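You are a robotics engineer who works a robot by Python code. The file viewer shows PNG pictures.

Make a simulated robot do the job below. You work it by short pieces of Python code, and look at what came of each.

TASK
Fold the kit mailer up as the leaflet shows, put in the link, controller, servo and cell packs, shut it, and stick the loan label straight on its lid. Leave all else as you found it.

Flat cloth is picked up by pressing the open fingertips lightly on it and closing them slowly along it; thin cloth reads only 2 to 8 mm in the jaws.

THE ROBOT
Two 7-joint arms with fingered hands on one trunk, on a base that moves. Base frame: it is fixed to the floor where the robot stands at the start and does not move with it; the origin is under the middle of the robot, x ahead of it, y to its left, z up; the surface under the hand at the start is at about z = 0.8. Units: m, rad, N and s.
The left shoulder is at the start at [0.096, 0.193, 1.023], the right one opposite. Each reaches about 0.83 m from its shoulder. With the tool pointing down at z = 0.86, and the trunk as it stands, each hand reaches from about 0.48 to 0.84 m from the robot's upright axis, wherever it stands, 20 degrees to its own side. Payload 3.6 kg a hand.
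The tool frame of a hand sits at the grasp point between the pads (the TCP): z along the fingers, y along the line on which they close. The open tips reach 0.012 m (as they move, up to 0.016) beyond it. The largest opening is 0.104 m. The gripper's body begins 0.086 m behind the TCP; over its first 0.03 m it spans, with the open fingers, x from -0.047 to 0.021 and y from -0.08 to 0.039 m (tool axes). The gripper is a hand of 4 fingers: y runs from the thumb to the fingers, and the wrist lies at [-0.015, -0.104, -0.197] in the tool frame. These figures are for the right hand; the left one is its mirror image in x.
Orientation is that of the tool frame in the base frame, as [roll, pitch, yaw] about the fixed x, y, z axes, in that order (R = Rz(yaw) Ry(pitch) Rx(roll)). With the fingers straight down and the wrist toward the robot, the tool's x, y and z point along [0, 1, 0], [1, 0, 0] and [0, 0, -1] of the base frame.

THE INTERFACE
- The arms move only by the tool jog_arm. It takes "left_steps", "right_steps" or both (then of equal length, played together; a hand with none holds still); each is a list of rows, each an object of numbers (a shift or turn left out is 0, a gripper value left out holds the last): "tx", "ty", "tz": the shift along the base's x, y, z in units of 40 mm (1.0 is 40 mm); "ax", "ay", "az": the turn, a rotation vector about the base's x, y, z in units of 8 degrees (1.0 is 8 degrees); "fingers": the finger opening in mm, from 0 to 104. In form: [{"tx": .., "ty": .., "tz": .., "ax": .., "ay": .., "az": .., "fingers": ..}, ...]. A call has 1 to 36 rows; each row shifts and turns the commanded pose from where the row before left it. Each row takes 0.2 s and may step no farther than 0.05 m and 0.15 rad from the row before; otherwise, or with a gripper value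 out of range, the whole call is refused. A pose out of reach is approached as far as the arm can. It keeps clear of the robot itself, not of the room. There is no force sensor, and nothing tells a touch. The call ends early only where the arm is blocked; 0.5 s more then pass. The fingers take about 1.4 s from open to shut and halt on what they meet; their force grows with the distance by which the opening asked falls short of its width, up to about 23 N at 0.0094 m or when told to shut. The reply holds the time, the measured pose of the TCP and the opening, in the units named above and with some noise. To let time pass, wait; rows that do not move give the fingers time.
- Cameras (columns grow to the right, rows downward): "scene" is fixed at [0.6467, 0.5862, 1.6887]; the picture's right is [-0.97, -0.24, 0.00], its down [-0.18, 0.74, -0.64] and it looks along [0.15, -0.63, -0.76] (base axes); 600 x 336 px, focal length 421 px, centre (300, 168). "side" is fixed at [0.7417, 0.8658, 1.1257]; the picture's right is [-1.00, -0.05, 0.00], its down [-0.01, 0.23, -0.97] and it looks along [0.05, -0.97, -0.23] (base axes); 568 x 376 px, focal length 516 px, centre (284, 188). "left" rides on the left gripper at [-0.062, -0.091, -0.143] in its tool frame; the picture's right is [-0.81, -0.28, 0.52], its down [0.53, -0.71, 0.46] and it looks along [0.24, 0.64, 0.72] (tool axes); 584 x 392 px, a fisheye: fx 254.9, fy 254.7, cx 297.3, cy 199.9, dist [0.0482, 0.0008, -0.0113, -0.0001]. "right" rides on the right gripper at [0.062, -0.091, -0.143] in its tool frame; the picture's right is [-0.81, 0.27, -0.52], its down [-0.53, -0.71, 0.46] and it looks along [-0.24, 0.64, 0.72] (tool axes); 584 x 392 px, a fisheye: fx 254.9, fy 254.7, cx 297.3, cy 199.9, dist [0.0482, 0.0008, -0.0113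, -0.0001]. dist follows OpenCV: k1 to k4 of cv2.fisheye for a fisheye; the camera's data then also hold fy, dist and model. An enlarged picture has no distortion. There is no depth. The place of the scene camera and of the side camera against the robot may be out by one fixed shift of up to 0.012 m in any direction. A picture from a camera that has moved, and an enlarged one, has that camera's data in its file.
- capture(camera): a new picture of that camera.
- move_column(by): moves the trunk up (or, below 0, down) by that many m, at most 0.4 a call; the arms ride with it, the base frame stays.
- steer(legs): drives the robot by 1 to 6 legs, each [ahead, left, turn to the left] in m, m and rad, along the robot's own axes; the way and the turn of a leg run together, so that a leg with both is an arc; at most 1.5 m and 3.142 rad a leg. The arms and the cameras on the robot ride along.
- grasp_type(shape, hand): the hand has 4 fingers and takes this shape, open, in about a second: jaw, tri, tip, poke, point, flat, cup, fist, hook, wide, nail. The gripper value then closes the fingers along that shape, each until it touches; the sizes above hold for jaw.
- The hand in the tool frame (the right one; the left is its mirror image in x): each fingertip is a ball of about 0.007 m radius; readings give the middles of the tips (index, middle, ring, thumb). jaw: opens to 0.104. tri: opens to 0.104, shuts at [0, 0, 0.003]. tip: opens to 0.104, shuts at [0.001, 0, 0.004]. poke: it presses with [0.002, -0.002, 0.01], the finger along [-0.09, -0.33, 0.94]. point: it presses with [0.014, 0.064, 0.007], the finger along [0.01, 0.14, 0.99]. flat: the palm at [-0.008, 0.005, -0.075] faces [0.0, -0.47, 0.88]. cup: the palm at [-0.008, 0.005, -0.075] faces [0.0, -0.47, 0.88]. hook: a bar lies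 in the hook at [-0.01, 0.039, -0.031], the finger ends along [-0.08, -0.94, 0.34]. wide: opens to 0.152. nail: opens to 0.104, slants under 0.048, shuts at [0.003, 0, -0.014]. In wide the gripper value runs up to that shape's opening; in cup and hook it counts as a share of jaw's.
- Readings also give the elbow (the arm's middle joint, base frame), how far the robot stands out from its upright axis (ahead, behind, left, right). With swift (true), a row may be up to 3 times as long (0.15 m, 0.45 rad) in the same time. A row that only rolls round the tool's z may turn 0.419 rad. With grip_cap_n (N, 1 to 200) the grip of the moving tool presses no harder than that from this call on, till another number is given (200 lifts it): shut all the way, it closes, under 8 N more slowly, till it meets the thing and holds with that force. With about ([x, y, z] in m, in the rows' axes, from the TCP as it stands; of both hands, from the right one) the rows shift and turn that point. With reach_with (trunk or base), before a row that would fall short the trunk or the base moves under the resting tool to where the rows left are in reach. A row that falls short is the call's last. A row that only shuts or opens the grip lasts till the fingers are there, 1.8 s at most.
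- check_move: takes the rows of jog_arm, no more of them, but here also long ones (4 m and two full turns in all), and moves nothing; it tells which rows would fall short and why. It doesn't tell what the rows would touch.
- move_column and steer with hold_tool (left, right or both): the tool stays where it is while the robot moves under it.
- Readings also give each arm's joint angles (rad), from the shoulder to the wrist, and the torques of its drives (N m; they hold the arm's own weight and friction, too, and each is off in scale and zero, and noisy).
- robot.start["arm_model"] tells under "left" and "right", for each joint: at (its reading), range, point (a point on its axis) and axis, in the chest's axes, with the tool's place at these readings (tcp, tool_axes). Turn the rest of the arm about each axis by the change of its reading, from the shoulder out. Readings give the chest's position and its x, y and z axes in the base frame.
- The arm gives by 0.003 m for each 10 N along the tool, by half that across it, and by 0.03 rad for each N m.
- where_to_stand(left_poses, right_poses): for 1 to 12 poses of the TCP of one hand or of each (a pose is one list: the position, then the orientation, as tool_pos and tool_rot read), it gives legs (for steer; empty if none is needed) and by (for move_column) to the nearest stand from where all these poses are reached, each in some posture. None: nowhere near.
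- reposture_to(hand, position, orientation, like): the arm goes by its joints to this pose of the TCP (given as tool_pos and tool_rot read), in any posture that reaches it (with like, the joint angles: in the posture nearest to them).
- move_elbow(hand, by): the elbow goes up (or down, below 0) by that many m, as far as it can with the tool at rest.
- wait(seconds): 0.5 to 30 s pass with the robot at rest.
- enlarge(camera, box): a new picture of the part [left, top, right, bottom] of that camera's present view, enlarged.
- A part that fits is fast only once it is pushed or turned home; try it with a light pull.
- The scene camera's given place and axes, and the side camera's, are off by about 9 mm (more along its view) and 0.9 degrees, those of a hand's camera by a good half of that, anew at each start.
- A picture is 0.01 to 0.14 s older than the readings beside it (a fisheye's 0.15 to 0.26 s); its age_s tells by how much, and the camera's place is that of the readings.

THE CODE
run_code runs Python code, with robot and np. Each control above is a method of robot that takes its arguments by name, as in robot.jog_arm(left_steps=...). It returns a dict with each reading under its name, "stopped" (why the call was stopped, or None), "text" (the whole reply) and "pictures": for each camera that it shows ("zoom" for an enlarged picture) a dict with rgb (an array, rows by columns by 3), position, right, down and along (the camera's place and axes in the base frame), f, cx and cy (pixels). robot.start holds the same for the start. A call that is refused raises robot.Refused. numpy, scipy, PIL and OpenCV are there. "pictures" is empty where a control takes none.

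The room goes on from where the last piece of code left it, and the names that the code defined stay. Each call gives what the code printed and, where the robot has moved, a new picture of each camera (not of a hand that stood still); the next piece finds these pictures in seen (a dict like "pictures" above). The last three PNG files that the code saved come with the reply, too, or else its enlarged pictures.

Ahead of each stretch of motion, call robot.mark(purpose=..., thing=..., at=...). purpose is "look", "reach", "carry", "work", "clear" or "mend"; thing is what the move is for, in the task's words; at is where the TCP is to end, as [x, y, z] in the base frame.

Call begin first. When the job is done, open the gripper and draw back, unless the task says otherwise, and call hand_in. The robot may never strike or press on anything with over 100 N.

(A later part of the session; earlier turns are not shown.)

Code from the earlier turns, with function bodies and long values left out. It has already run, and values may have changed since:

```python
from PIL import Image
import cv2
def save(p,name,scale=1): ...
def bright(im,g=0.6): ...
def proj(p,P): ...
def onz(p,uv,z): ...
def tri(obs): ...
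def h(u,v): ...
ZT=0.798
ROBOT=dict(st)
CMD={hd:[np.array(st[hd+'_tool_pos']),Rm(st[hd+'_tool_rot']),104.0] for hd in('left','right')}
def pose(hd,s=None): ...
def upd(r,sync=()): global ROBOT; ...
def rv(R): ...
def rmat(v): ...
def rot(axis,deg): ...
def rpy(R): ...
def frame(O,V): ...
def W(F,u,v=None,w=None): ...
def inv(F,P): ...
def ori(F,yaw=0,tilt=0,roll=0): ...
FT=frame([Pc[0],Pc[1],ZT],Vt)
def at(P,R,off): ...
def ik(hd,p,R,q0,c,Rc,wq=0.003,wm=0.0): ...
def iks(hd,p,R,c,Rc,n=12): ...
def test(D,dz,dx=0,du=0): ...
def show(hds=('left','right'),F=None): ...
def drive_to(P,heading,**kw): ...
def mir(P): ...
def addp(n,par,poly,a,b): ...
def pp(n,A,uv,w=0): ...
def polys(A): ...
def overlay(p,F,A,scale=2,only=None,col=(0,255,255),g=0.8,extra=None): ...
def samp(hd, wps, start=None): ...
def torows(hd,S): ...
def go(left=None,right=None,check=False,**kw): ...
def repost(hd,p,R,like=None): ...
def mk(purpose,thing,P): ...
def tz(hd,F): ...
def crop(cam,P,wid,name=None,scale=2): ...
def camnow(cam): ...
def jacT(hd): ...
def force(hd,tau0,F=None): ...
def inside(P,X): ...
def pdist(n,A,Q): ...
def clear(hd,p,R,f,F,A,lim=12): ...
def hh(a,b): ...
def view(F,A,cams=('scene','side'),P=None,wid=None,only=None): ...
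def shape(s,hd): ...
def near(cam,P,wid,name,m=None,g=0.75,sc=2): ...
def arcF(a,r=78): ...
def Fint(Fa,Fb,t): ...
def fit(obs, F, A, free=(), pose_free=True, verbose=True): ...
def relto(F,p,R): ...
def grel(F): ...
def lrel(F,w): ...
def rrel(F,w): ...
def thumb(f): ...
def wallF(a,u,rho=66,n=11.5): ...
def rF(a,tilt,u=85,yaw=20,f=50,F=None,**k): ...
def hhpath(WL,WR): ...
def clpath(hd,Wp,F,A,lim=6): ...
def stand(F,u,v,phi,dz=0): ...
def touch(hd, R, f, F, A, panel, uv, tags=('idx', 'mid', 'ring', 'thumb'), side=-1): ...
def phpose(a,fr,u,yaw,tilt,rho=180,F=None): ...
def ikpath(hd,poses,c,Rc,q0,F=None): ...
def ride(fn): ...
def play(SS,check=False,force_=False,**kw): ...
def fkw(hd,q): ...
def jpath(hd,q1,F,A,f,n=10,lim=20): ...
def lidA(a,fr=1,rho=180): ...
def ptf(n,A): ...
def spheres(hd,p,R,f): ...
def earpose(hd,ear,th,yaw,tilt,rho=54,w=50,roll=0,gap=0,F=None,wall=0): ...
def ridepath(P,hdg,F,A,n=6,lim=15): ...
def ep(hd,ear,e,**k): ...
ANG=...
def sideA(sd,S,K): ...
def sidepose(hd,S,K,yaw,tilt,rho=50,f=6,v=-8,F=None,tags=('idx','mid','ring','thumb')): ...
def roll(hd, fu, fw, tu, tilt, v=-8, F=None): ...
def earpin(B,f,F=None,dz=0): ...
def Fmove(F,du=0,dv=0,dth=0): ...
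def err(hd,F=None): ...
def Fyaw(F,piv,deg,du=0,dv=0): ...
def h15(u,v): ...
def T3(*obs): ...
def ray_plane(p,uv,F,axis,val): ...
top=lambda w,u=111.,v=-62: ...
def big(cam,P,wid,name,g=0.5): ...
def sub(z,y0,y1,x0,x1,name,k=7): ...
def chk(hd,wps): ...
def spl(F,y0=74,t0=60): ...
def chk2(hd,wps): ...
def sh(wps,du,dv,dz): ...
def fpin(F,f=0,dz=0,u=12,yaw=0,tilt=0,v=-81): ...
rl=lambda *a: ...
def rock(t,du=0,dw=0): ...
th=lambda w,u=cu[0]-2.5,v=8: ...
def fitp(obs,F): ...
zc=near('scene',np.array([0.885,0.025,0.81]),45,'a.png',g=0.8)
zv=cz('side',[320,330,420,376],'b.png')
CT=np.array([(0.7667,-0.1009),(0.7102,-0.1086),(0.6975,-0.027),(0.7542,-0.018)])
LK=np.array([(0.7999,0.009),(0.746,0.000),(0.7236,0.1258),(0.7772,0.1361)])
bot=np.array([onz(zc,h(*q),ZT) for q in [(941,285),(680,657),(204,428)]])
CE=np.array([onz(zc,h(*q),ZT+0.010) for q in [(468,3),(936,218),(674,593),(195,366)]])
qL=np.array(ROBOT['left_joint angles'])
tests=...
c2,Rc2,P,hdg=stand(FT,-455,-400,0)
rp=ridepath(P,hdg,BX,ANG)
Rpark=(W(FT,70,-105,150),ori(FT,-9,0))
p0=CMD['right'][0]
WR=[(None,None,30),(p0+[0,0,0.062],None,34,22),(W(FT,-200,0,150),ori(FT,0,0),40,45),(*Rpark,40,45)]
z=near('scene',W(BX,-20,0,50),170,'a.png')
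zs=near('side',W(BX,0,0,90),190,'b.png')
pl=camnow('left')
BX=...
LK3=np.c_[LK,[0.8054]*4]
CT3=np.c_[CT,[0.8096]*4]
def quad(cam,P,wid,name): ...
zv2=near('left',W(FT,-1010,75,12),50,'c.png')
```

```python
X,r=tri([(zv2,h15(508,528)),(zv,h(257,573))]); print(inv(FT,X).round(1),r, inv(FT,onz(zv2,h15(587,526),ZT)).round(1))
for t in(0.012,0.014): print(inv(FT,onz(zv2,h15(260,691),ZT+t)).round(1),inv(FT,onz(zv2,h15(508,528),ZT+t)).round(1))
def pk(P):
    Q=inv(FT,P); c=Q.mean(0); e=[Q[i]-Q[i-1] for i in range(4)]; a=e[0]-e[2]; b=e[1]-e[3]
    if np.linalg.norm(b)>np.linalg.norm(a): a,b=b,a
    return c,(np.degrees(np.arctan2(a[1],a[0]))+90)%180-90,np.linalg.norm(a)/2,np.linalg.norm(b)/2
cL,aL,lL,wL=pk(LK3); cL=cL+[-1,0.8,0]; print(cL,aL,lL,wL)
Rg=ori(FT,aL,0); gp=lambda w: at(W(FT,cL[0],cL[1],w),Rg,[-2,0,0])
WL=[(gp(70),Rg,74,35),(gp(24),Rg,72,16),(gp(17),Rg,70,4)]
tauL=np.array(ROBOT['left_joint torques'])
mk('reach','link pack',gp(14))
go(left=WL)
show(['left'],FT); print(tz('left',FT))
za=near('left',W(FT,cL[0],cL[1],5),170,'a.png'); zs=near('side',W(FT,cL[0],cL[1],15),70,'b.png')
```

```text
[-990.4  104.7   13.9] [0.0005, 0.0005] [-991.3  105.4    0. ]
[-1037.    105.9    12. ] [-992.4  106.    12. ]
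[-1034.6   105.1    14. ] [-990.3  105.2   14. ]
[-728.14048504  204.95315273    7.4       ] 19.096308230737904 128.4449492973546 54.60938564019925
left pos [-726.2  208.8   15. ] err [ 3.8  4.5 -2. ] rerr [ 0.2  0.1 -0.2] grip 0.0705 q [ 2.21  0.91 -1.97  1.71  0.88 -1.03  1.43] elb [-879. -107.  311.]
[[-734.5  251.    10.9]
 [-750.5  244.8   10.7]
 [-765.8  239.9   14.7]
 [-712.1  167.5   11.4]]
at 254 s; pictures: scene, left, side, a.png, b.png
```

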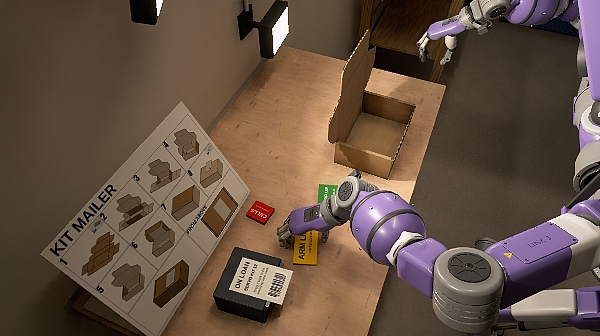

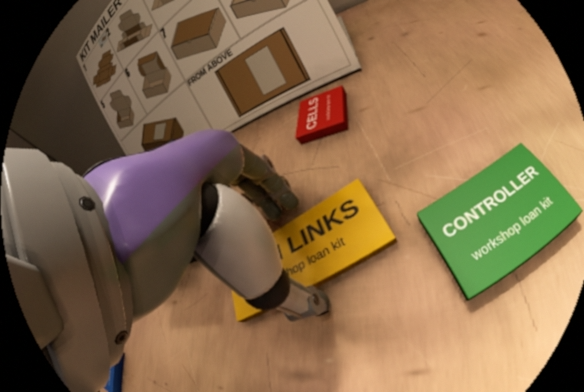

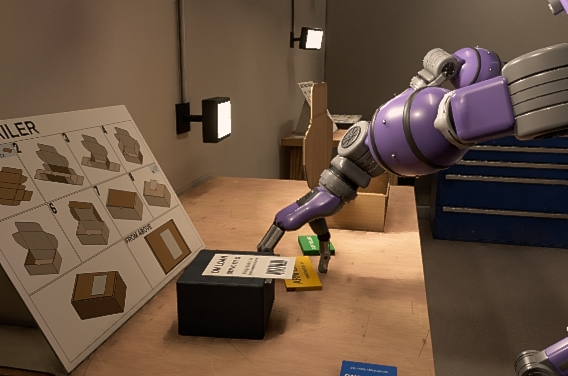

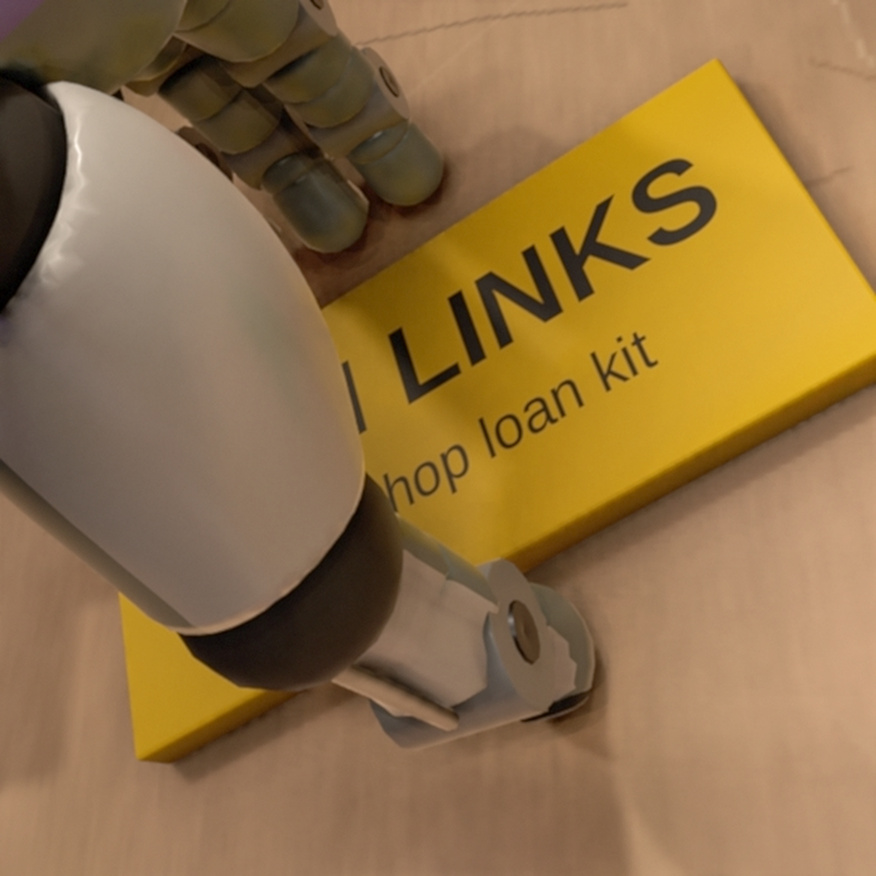

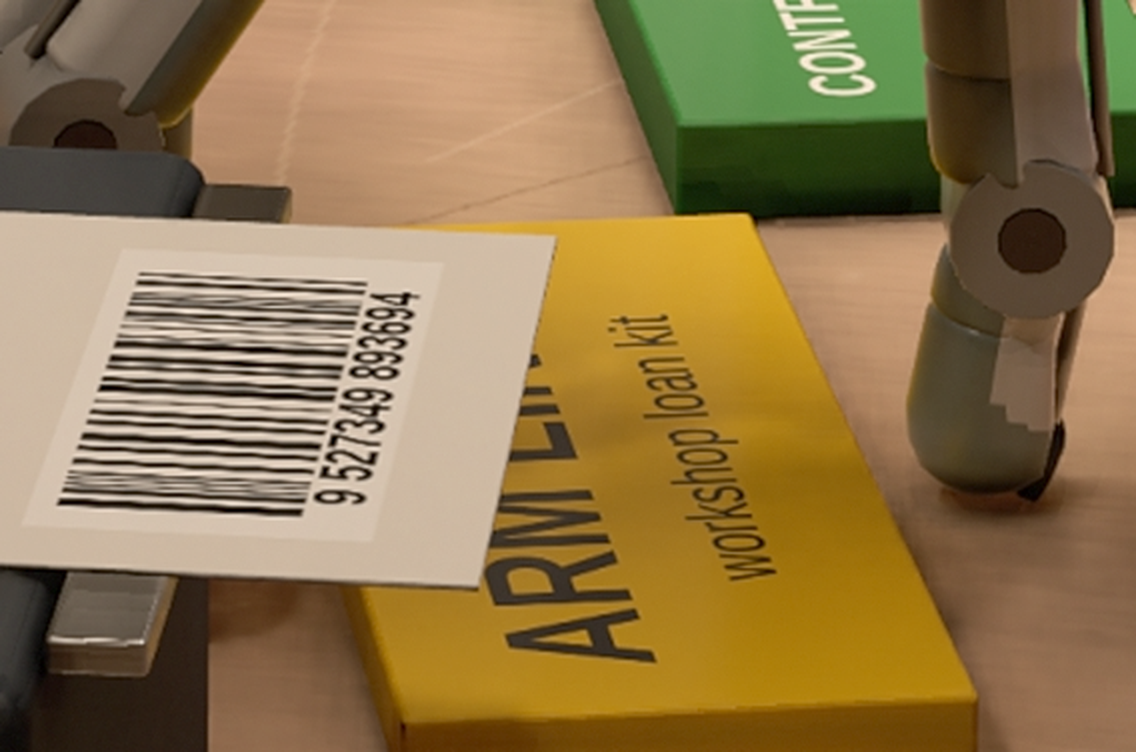

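```python
def absorb(hd,z=False):
    e=pose(hd)[0]-CMD[hd][0]
    if not z: e[2]=0
    CMD[hd][0]=CMD[hd][0]+e
absorb('left')
mk('reach','link pack',gp(13.5))
go(left=[(gp(13.5),Rg,66,4),(None,None,45)])
show(['left'],FT); print(tz('left',FT))
mk('carry','link pack',gp(40))
go(left=[(gp(22),Rg,45,5),(gp(45),Rg,45,14)])
show(['left'],FT); print(tz('left',FT))
za=near('left',W(FT,cL[0],cL[1],35),190,'a.png'); zs=near('side',W(FT,cL[0],cL[1],35),90,'b.png')
```

```text
left pos [-728.5  202.5   14. ] err [ 1.6 -1.8  0.5] rerr [ 0.2 -0.1 -0.2] grip 0.0488 q [ 2.21  0.93 -1.97  1.73  0.88 -1.03  1.43] elb [-883. -113.  305.]
[[-733.3  236.1   10.1]
 [-749.3  229.3    9.4]
 [-763.9  224.4   14.6]
 [-717.1  173.2   11.6]]
left pos [-731.5  201.7   41. ] err [-1.5 -2.6 -4. ] rerr [ 0.2  0.1 -0.2] grip 0.0491 q [ 2.26  0.95 -1.94  1.75  0.92 -1.08  1.38] elb [-888. -116.  319.]
[[-735.7  233.1   37.5]
 [-752.4  228.5   36.5]
 [-766.8  221.7   41.1]
 [-720.2  172.1   37.9]]
at 256 s; pictures: scene, left, side, a.png, b.png
```

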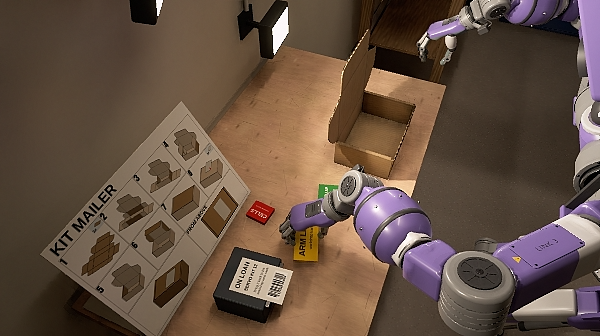

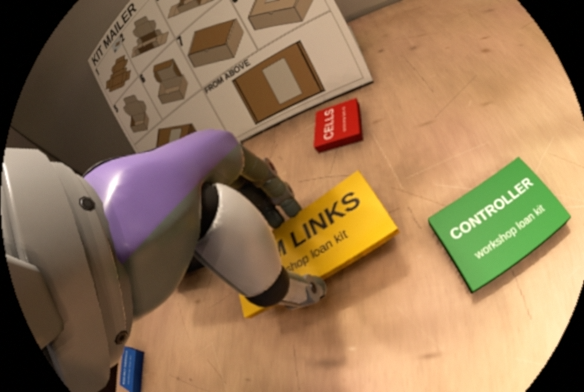

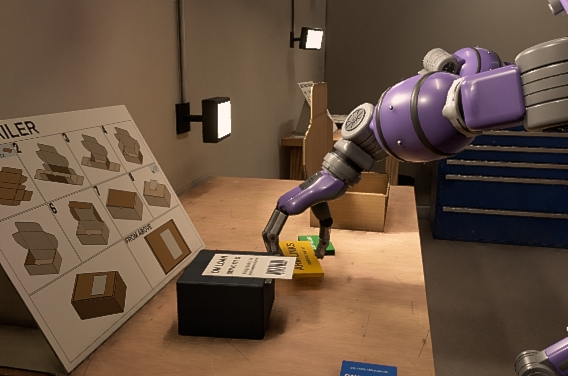

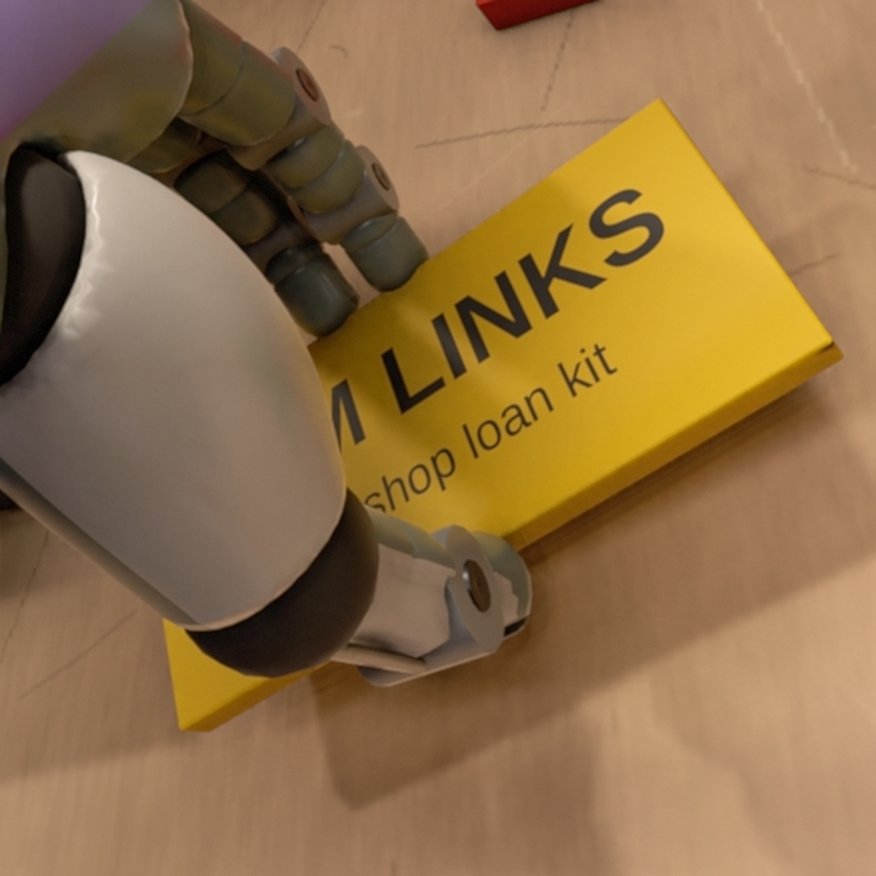

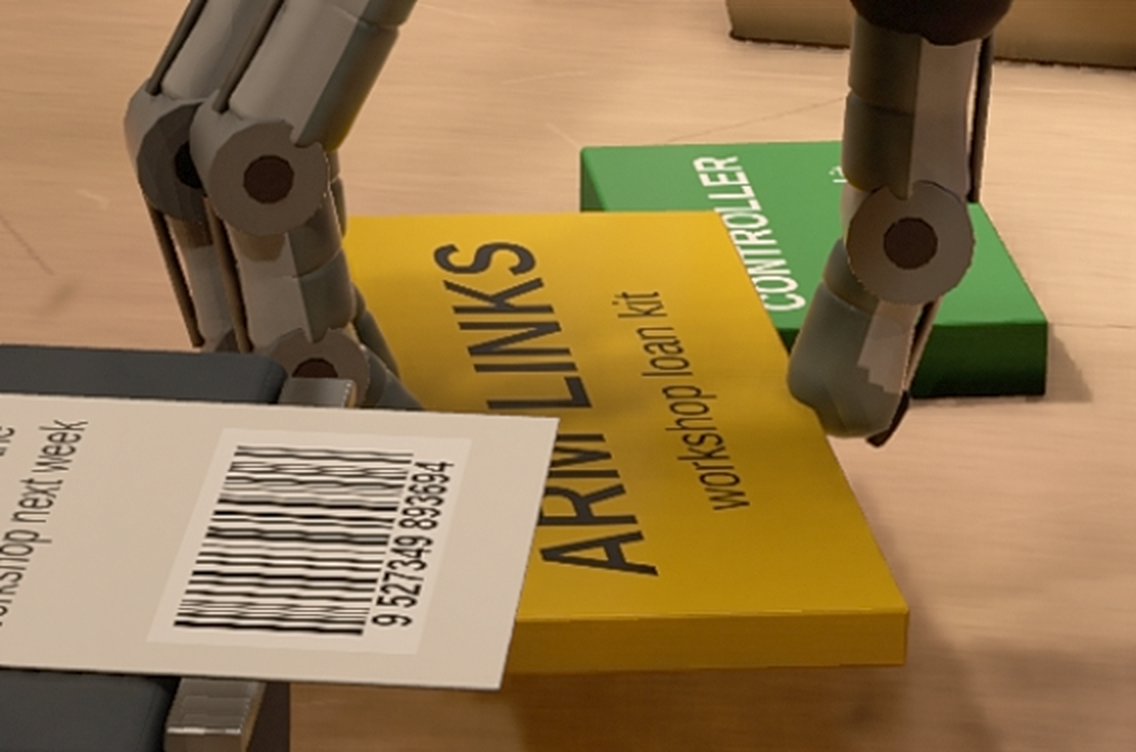

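```python
p,R=pose('left'); loc=lambda X:((X-p)@R*1000).round(1)
for a,b in[((834,342),(718,211)),((180,730),(907,608))]:
    X,r=tri([(za,h15(*a)),(zs,h(*b))]); print(inv(FT,X).round(1),loc(X),r)
Rb=ori(BX,0,0); pl_=lambda w,u=-36,v=0: W(BX,u,v,w)
WL=[(W(FT,-700,180,85),ori(FT,15,0),45,22),(W(FT,-560,140,125),ori(FT,6,0),45,30),(pl_(122,-50),Rb,45,30),(pl_(95),Rb,45,15),(pl_(26),Rb,45,14)]
clpath('left',WL,BX,ANG,10); hhpath(WL,None); print(chk2('left',WL))
```

```text
[-660.9  198.6   37.5] [-65.8 -25.8   3.4] [0.0006, 0.0006]
[-782.5  155.3   30.9] [ 63.3 -27.4  10. ] [0.001, 0.001]
rows 23 1 hands min cam/cam:140 at 17
23 every row is in reach
at 256 s; pictures: scene, side
```

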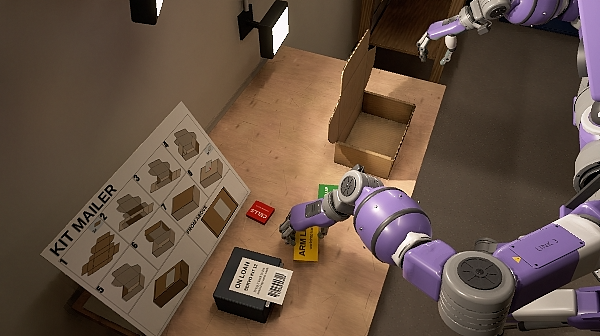

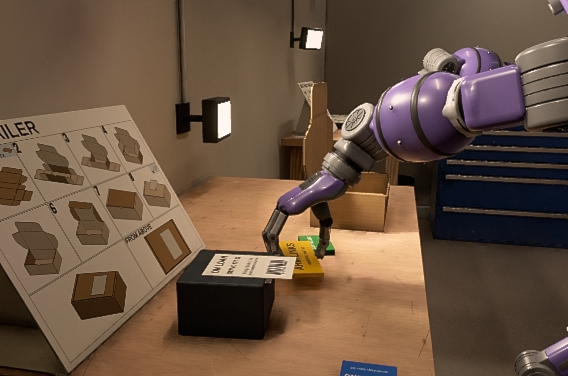

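```python
WL=[(W(FT,-700,180,85),ori(FT,15,0),45,22),(W(FT,-560,140,125),ori(FT,6,0),45,30),(pl_(122,-48),Rb,45,30),(pl_(95,-34,2),Rb,45,15),(pl_(30,-34,2),Rb,45,16),(pl_(16.5,-34,2),Rb,45,5)]
mk('carry','link pack',WL[-1][0])
go(left=WL)
show(['left'],BX); print(tz('left',BX))
z=near('scene',W(BX,-20,0,30),130,'a.png'); za=near('left',W(BX,-10,0,5),220,'b.png')
```

```text
left pos [-35.   -1.   14.1] err [-1.  -3.  -2.4] rerr [-0.  -0.1 -0.1] grip 0.0444 q [ 2.18  0.14 -1.91  1.64  0.91 -1.24  1.69] elb [-314. -162.  304.]
[[-29.3  28.1   9.5]
 [-46.1  27.8  10.6]
 [-61.3  29.1  14. ]
 [-36.7 -31.1  11.1]]
at 262 s; pictures: scene, left, side, a.png, b.png
```

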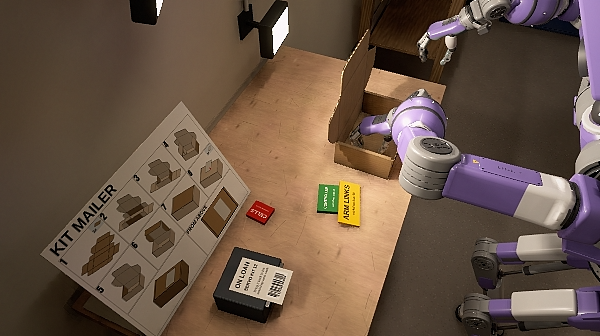

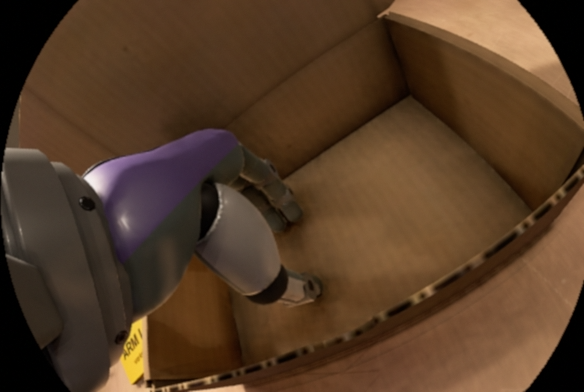

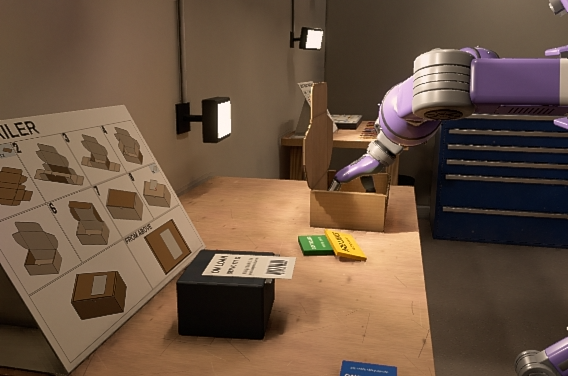

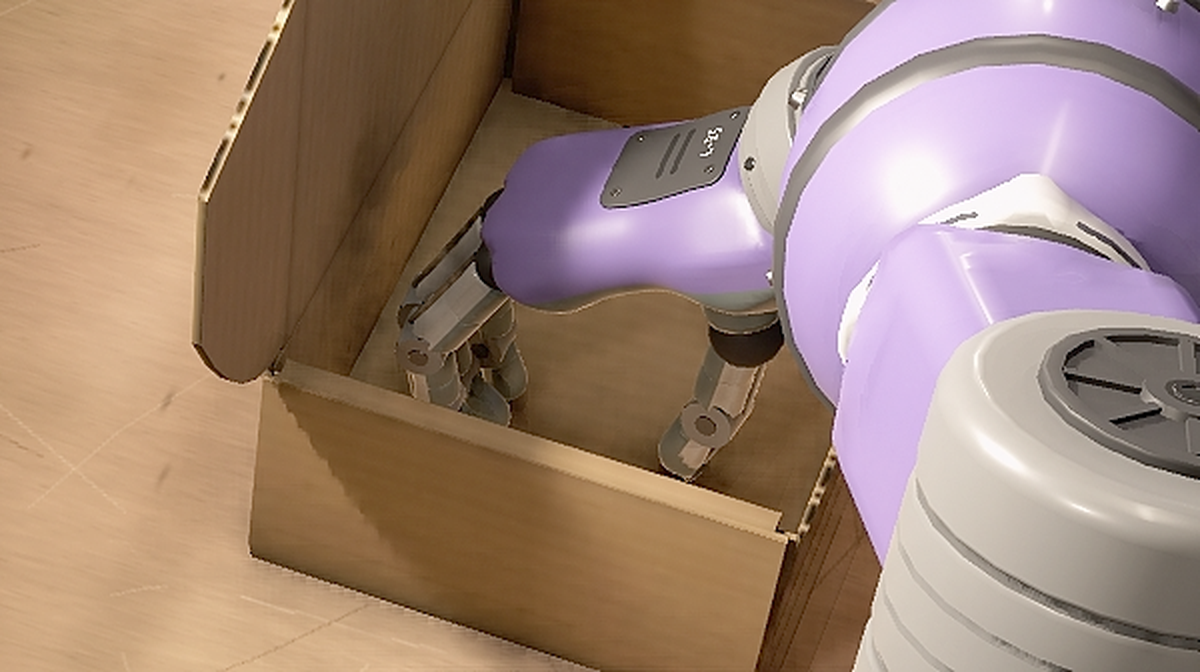

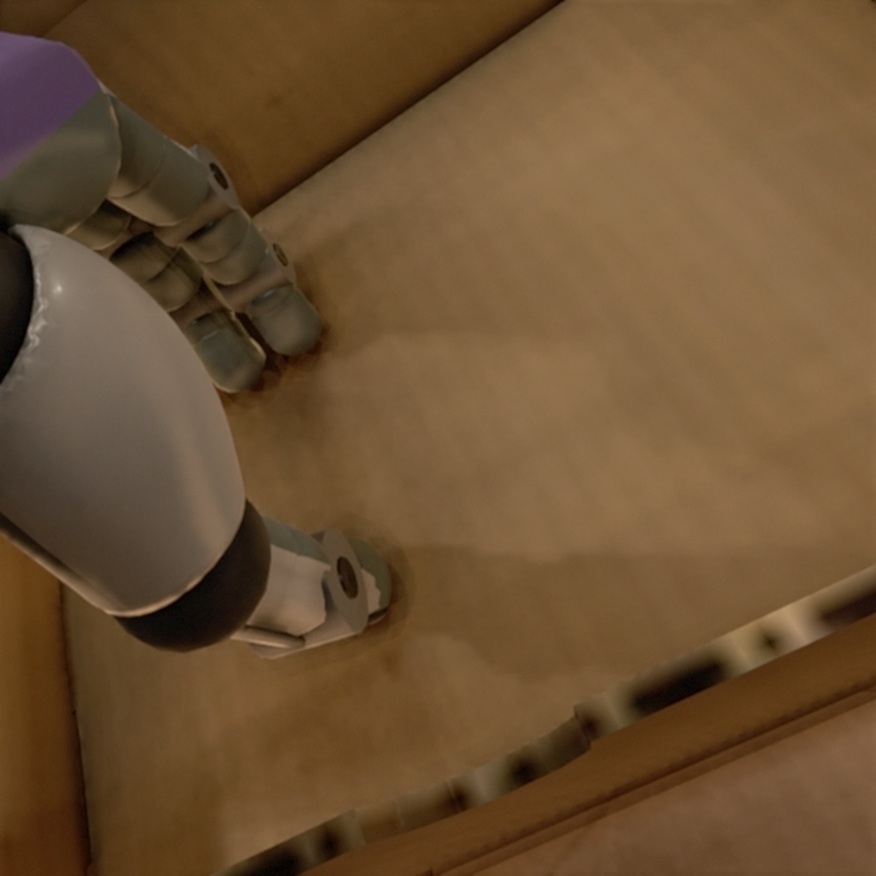

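```python
z=near('scene',W(FT,-600,160,10),80,'a.png'); zs=near('side',W(FT,-600,160,10),90,'b.png')
```

```text
at 262 s; pictures: a.png, b.png
```

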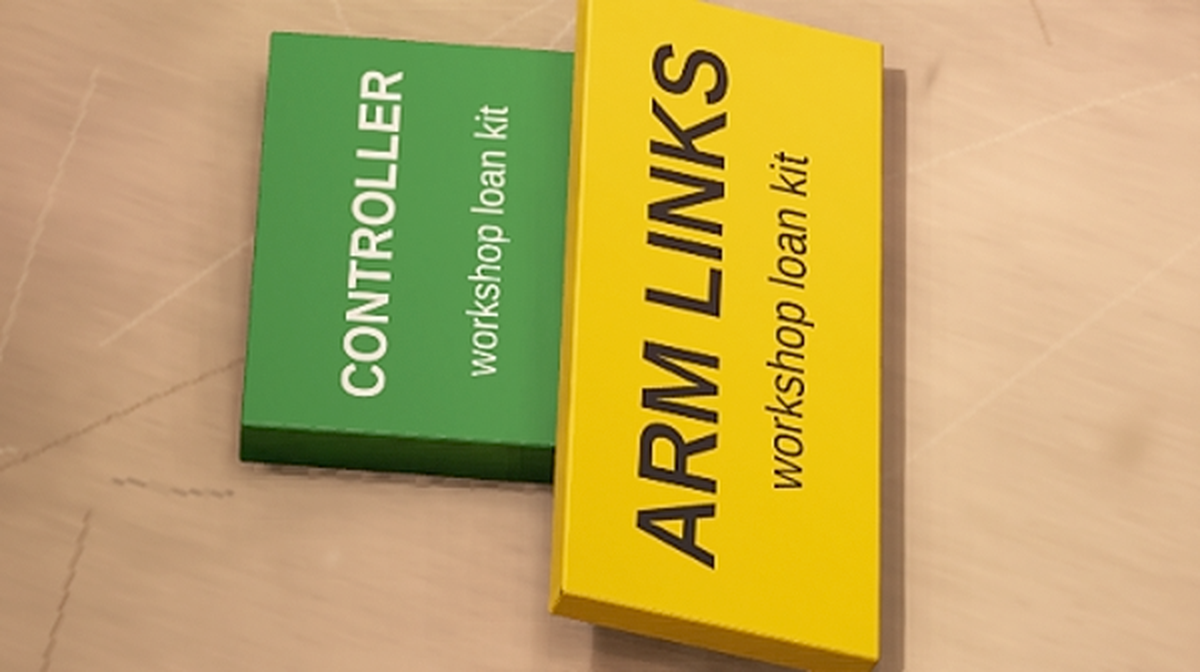

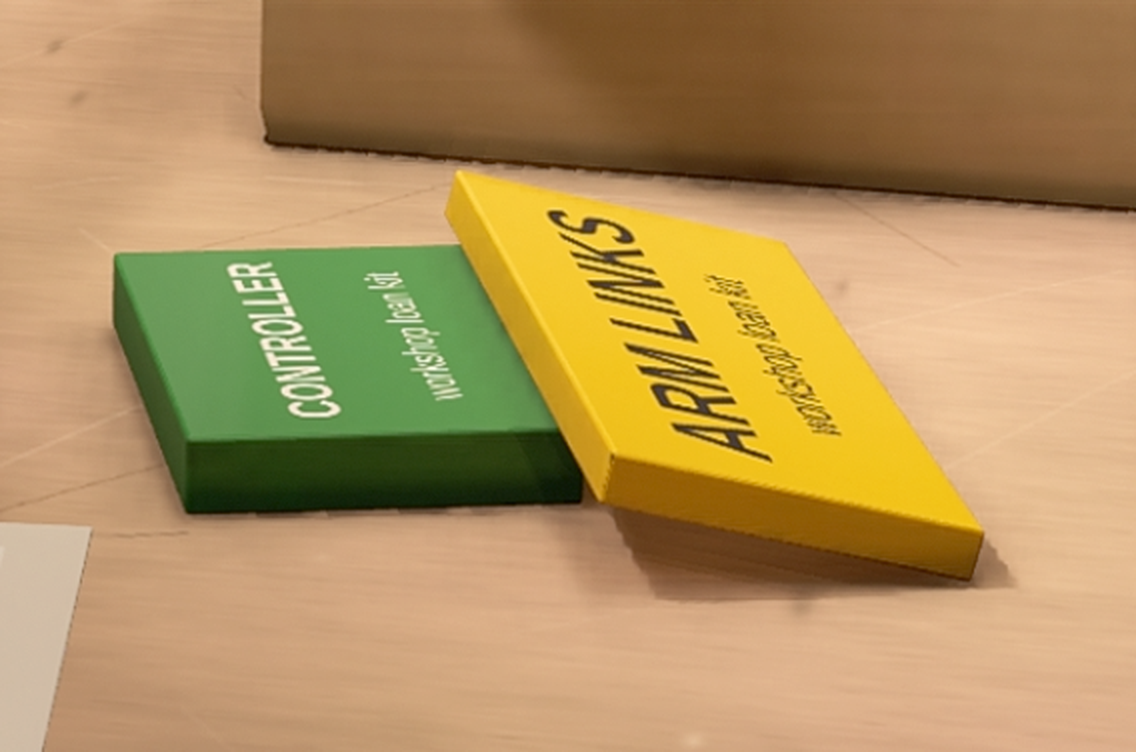

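```python
pts={}
for nm,a,b in[('FL',(878,658),(983,531)),('BL',(564,589),(613,453)),('FR',(882,44),(788,245)),('cBL',(243,425),(187,444)),('cBR',(271,32),(114,253))]:
    X,r=tri([(z,h(*a)),(zs,h(*b))]); pts[nm]=X; print(nm,inv(FT,X).round(1),r)
print(pk(CT3))
FC=dict(O=W(FT,pk(CT3)[0][0]-1,pk(CT3)[0][1]+1,0),M=rot([0,0,1],pk(CT3)[1])@FT['M'])
for k,X in pts.items(): print(k,inv(FC,X).round(1))
```

```text
FL [-641.1   97.1    7.3] [0.0001, 0.0001]
BL [-656.8  147.5   20.1] [0.0001, 0.0001]
FR [-517.5  135.3    6.8] [0.0003, 0.0003]
cBL [-640.9  210.1   10.5] [0.0002, 0.0002]
cBR [-561.1  235.9   11.5] [0.0001, 0.0001]
(array([-592.79115857,  195.50407166,   11.6       ]), np.float64(17.69448361491729), np.float64(83.20950967287337), np.float64(57.21260787623649))
FL [-75.3 -80.4   7.3]
BL [-74.9 -27.6  20.1]
FR [ 54.  -81.5   6.8]
cBL [-40.7  27.2  10.5]
cBR [43.1 27.6 11.5]
at 262 s; pictures: none, as the robot has not moved
```

```python
def thp(v,w,t,f=72,u=-10.5):
    R=ori(FC,0,t); return (at(W(FC,u,v,w),R,[0,-(f/2+7.5),3.2]),R,f)
WL=[(pl_(112,-34,-4),Rb,50,30),(W(FT,-540,130,118),ori(FT,10,5),72,40),(*thp(-96,50,10),30),(*thp(-96,18,10),12)]
clpath('left',WL,BX,ANG,8)
mk('mend','link pack',WL[-1][0])
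go(left=WL)
show(['left'],FC); print(tz('left',FC))
zs=near('side',W(FC,-10,-40,15),100,'b.png')
```

```text
left pos [-12.2 -55.5  26.1] err [-1.7 -1.8 -2.6] rerr [ 0.2  0.3 -0.3] grip 0.0686 q [ 2.24  0.66 -2.04  2.09  0.61 -1.44  1.97] elb [-289. -172.  315.]
[[ -6.3 -12.5  29.7]
 [-23.2 -12.9  29.9]
 [-38.6 -12.7  33.1]
 [-12.3 -97.6  15.2]]
at 266 s; pictures: scene, left, side, b.png
```

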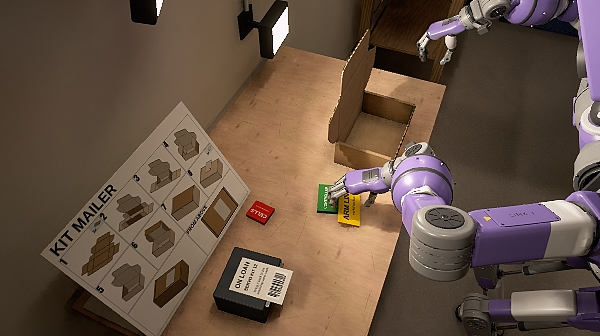

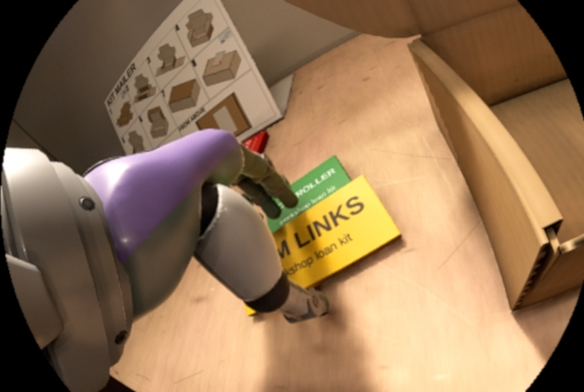

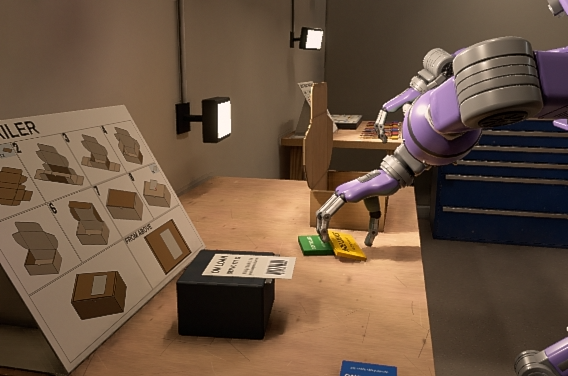

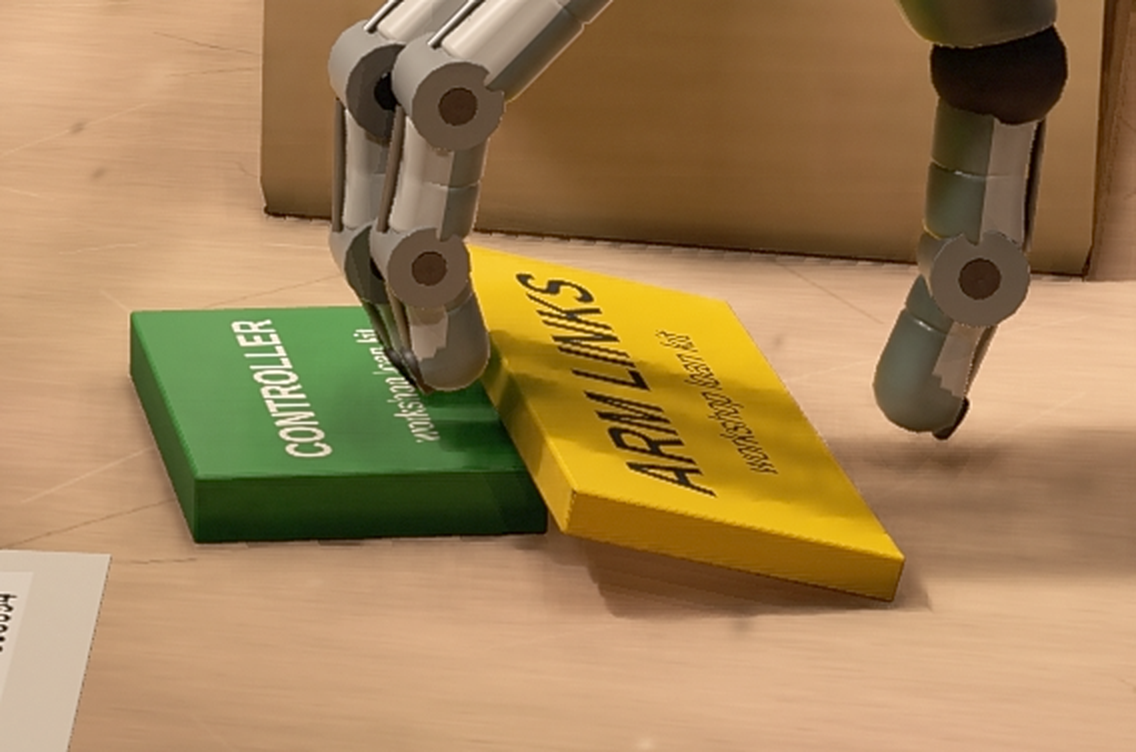

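```python
WL=[(*thp(-92,12.4,10,u=-9),4),(*thp(-60,12.4,10,u=-9),7),(*thp(-48,19.5,8,u=-9),5),(*thp(-37,20,4,u=-9),4)]
mk('mend','link pack',WL[-1][0])
go(left=WL)
show(['left'],FC); print(tz('left',FC))
zs=near('side',W(FC,-10,-10,15),100,'b.png'); za=near('left',W(FC,0,0,15),170,'a.png')
```

```text
left pos [-8.6  4.  21.4] err [ 0.4 -2.2 -4.8] rerr [ 0.4 -0.1 -0.2] grip 0.0713 q [ 2.22  0.65 -1.99  1.81  0.78 -1.22  1.74] elb [-291. -174.  317.]
[[ -2.7  47.1  20.7]
 [-19.6  46.7  20.9]
 [-35.   47.2  23.9]
 [ -9.5 -39.8  15. ]]
at 269 s; pictures: scene, left, side, b.png, a.png
```

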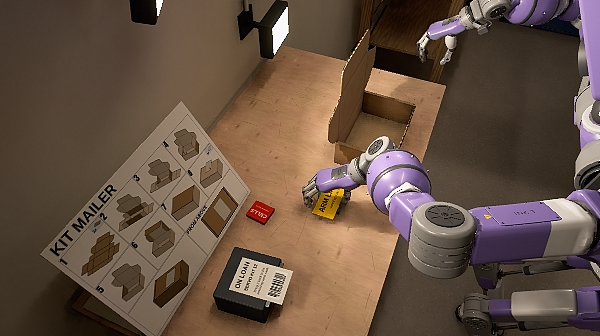

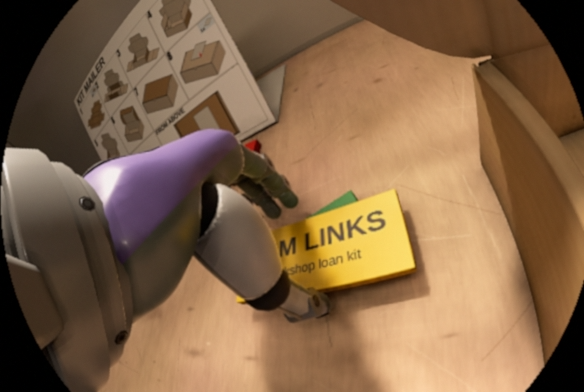

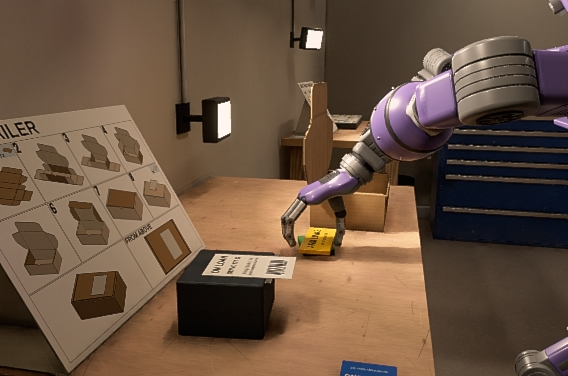

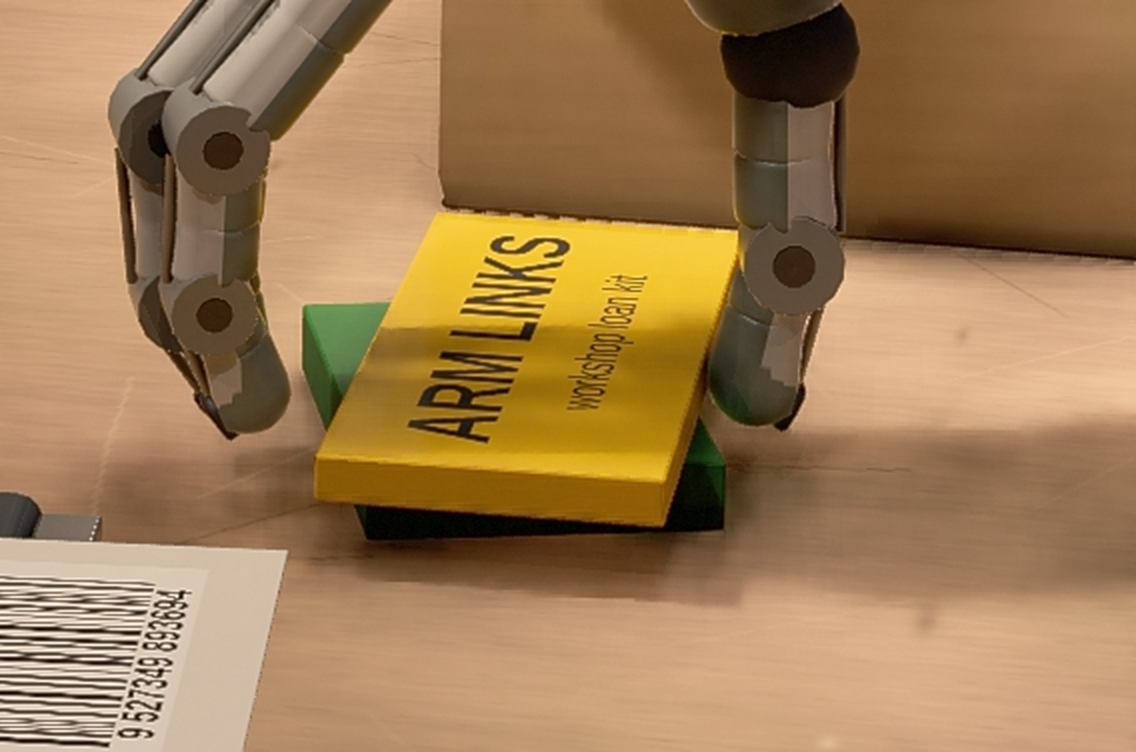

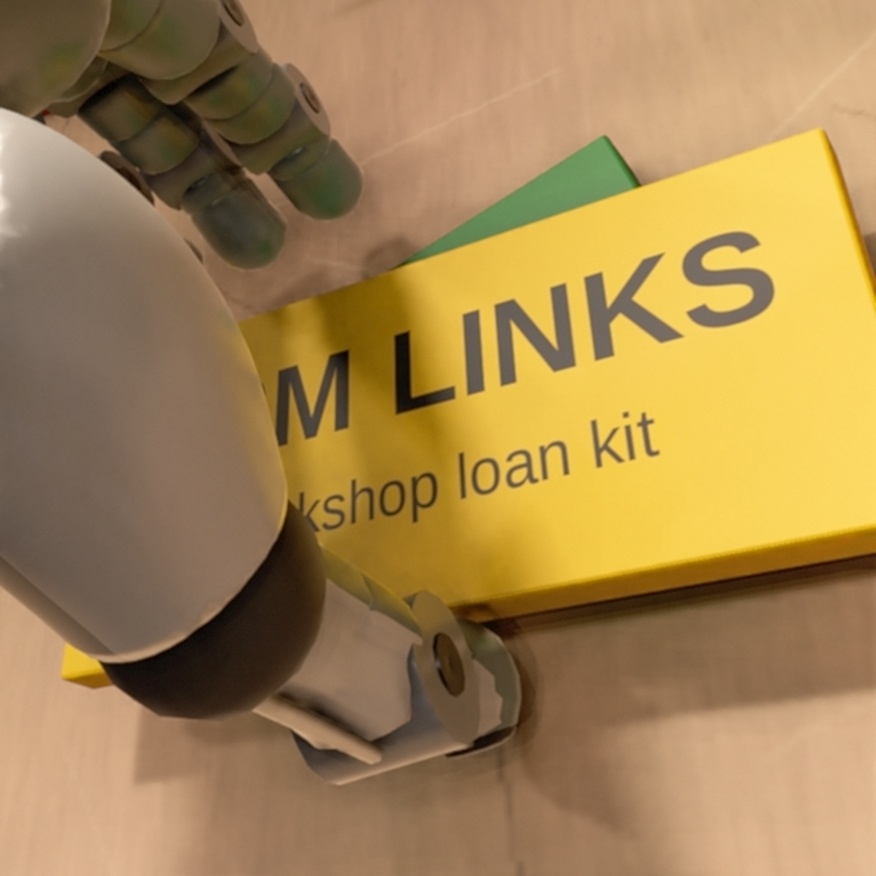

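```python
Q=[inv(FC,onz(zs,h(*q),ZT+0.0192)) for q in[(316,457),(667,483),(438,212)]]; print(np.round(Q,1).tolist())
Q2=[inv(FC,onz(za,h15(*q),ZT+0.0192)) for q in[(822,129),(63,672)]]; print(np.round(Q2,1).tolist())
cen=(Q2[0]+Q2[1])/2; dg=Q2[0]-Q2[1]; ang=np.degrees(np.arctan2(dg[1],dg[0])-np.arctan2(54.6,128.4)); print(cen,ang,np.linalg.norm(dg))
FK=Fmove(FC,cen[0],cen[1],ang)
Rg=ori(FK,0,2); g=lambda w,v=0: W(FK,-4,v+2,w+4.5)
mk('mend','link pack',g(20.5))
go(left=[(g(21,3),Rg,70,4,5),(g(20.5),Rg,62,2),(None,None,44)])
show(['left'],FK); print(tz('left',FK))
zs=near('side',W(FC,-10,-10,15),100,'b.png'); za=near('left',W(FC,0,0,15),170,'a.png')
```

```text
[[-54.8, 38.4, 19.2], [-70.4, -14.3, 19.2], [70.5, 1.0, 19.2]]
[[69.3, 3.0, 19.2], [-71.4, -10.3, 19.2]]
[-1.03962685 -3.66647303 19.2       ] -17.660171943279565 141.27874291440932
left pos [-5.   1.5 20.1] err [-1.  -0.5 -4.9] rerr [-0.   0.1 -0.2] grip 0.0573 q [ 2.28  0.72 -2.03  1.83  0.84 -0.97  1.44] elb [-244. -263.  321.]
[[  0.5  39.   17.9]
 [-16.4  34.   17.2]
 [-32.5  32.6  21.3]
 [ -5.5 -35.7  16.3]]
at 271 s; pictures: scene, left, side, b.png, a.png
```

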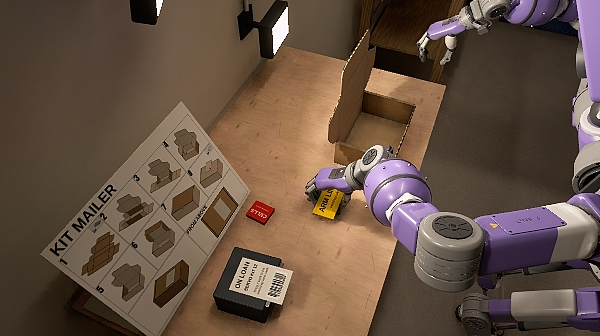

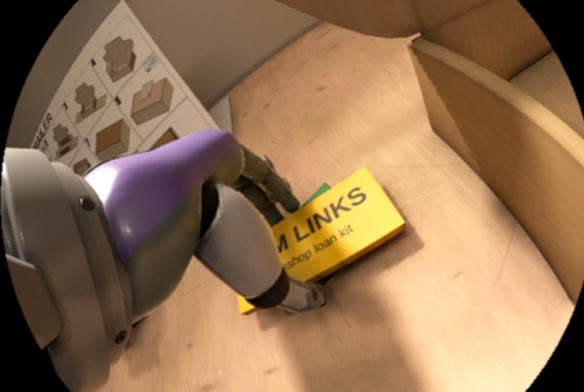

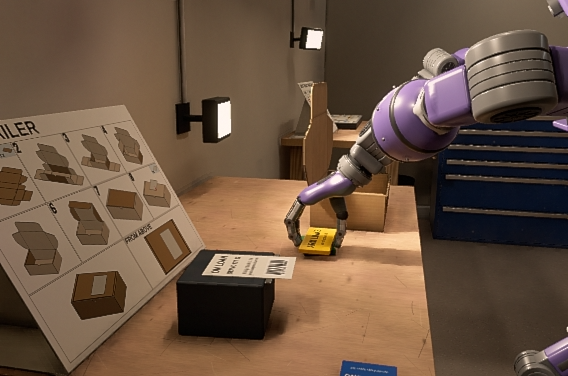

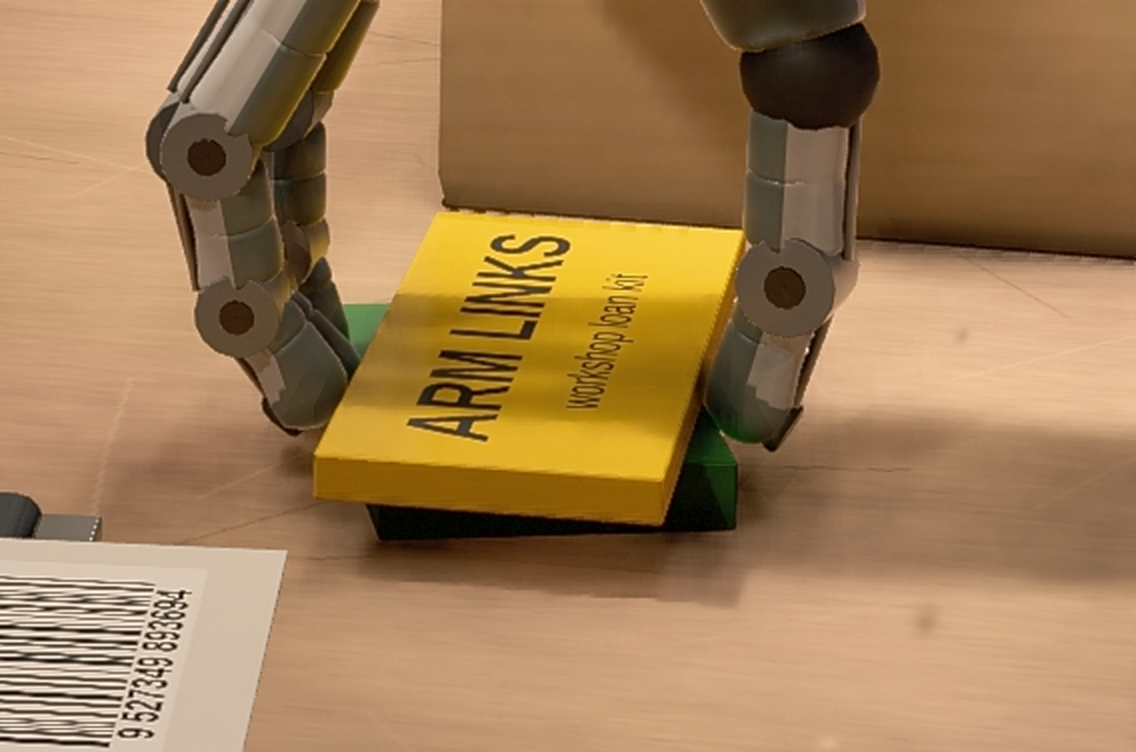

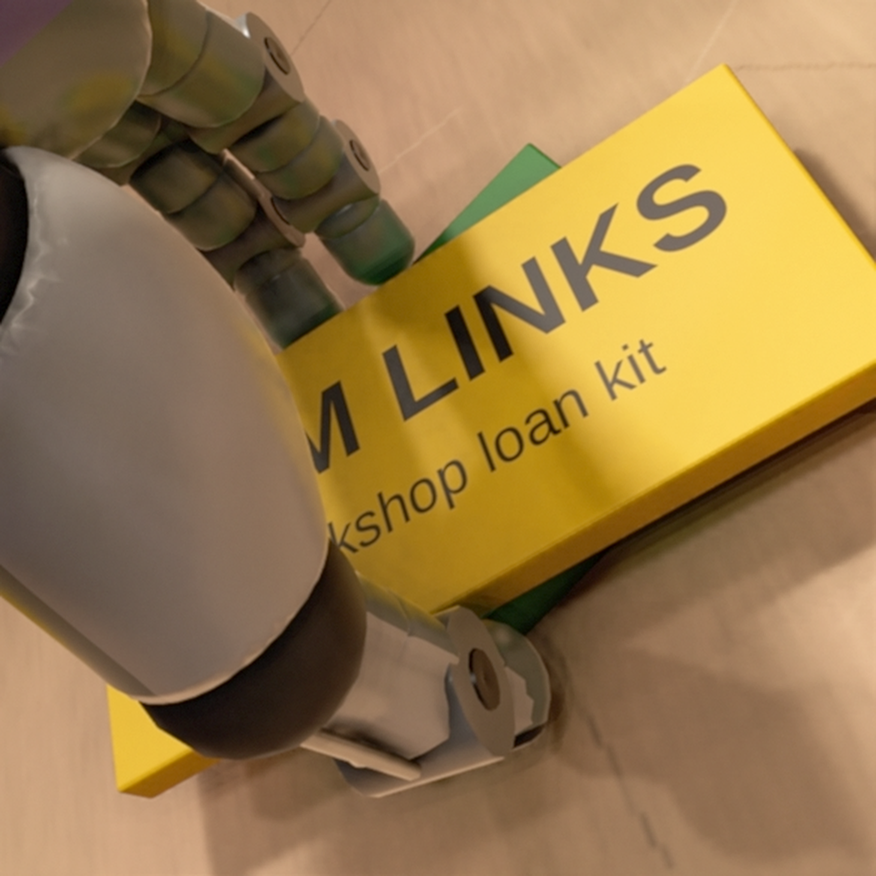

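```python
Rg=ori(FK,0,0.5)
go(left=[(None,None,63),(g(23,-1),Rg,63,2),(None,None,44)])
show(['left'],FK); print(tz('left',FK))
mk('carry','link pack',g(34))
go(left=[(g(34,-1),Rg,44,5)])
show(['left'],FK); print(tz('left',FK))
zs=near('side',W(FC,-10,-10,20),100,'b.png'); za=near('left',W(FC,0,0,25),170,'a.png')
```

```text
left pos [-4.4 -1.3 25. ] err [-0.4 -2.3 -2.5] rerr [ 0.3  0.1 -0.3] grip 0.0475 q [ 2.29  0.72 -2.03  1.82  0.88 -0.97  1.41] elb [-238. -261.  323.]
[[  1.3  31.7  21.8]
 [-15.7  31.1  21.5]
 [-32.6  30.   25.7]
 [ -3.6 -34.1  20.5]]
left pos [-5.7 -0.1 34.2] err [-1.7 -1.1 -4.3] rerr [ 0.2  0.1 -0.3] grip 0.0487 q [ 2.31  0.72 -2.02  1.83  0.91 -0.98  1.39] elb [-244. -261.  331.]
[[ -0.3  31.2  31.1]
 [-17.   32.3  30.6]
 [-32.2  30.8  34.7]
 [ -5.8 -32.7  30.7]]
at 275 s; pictures: scene, left, side, b.png, a.png
```

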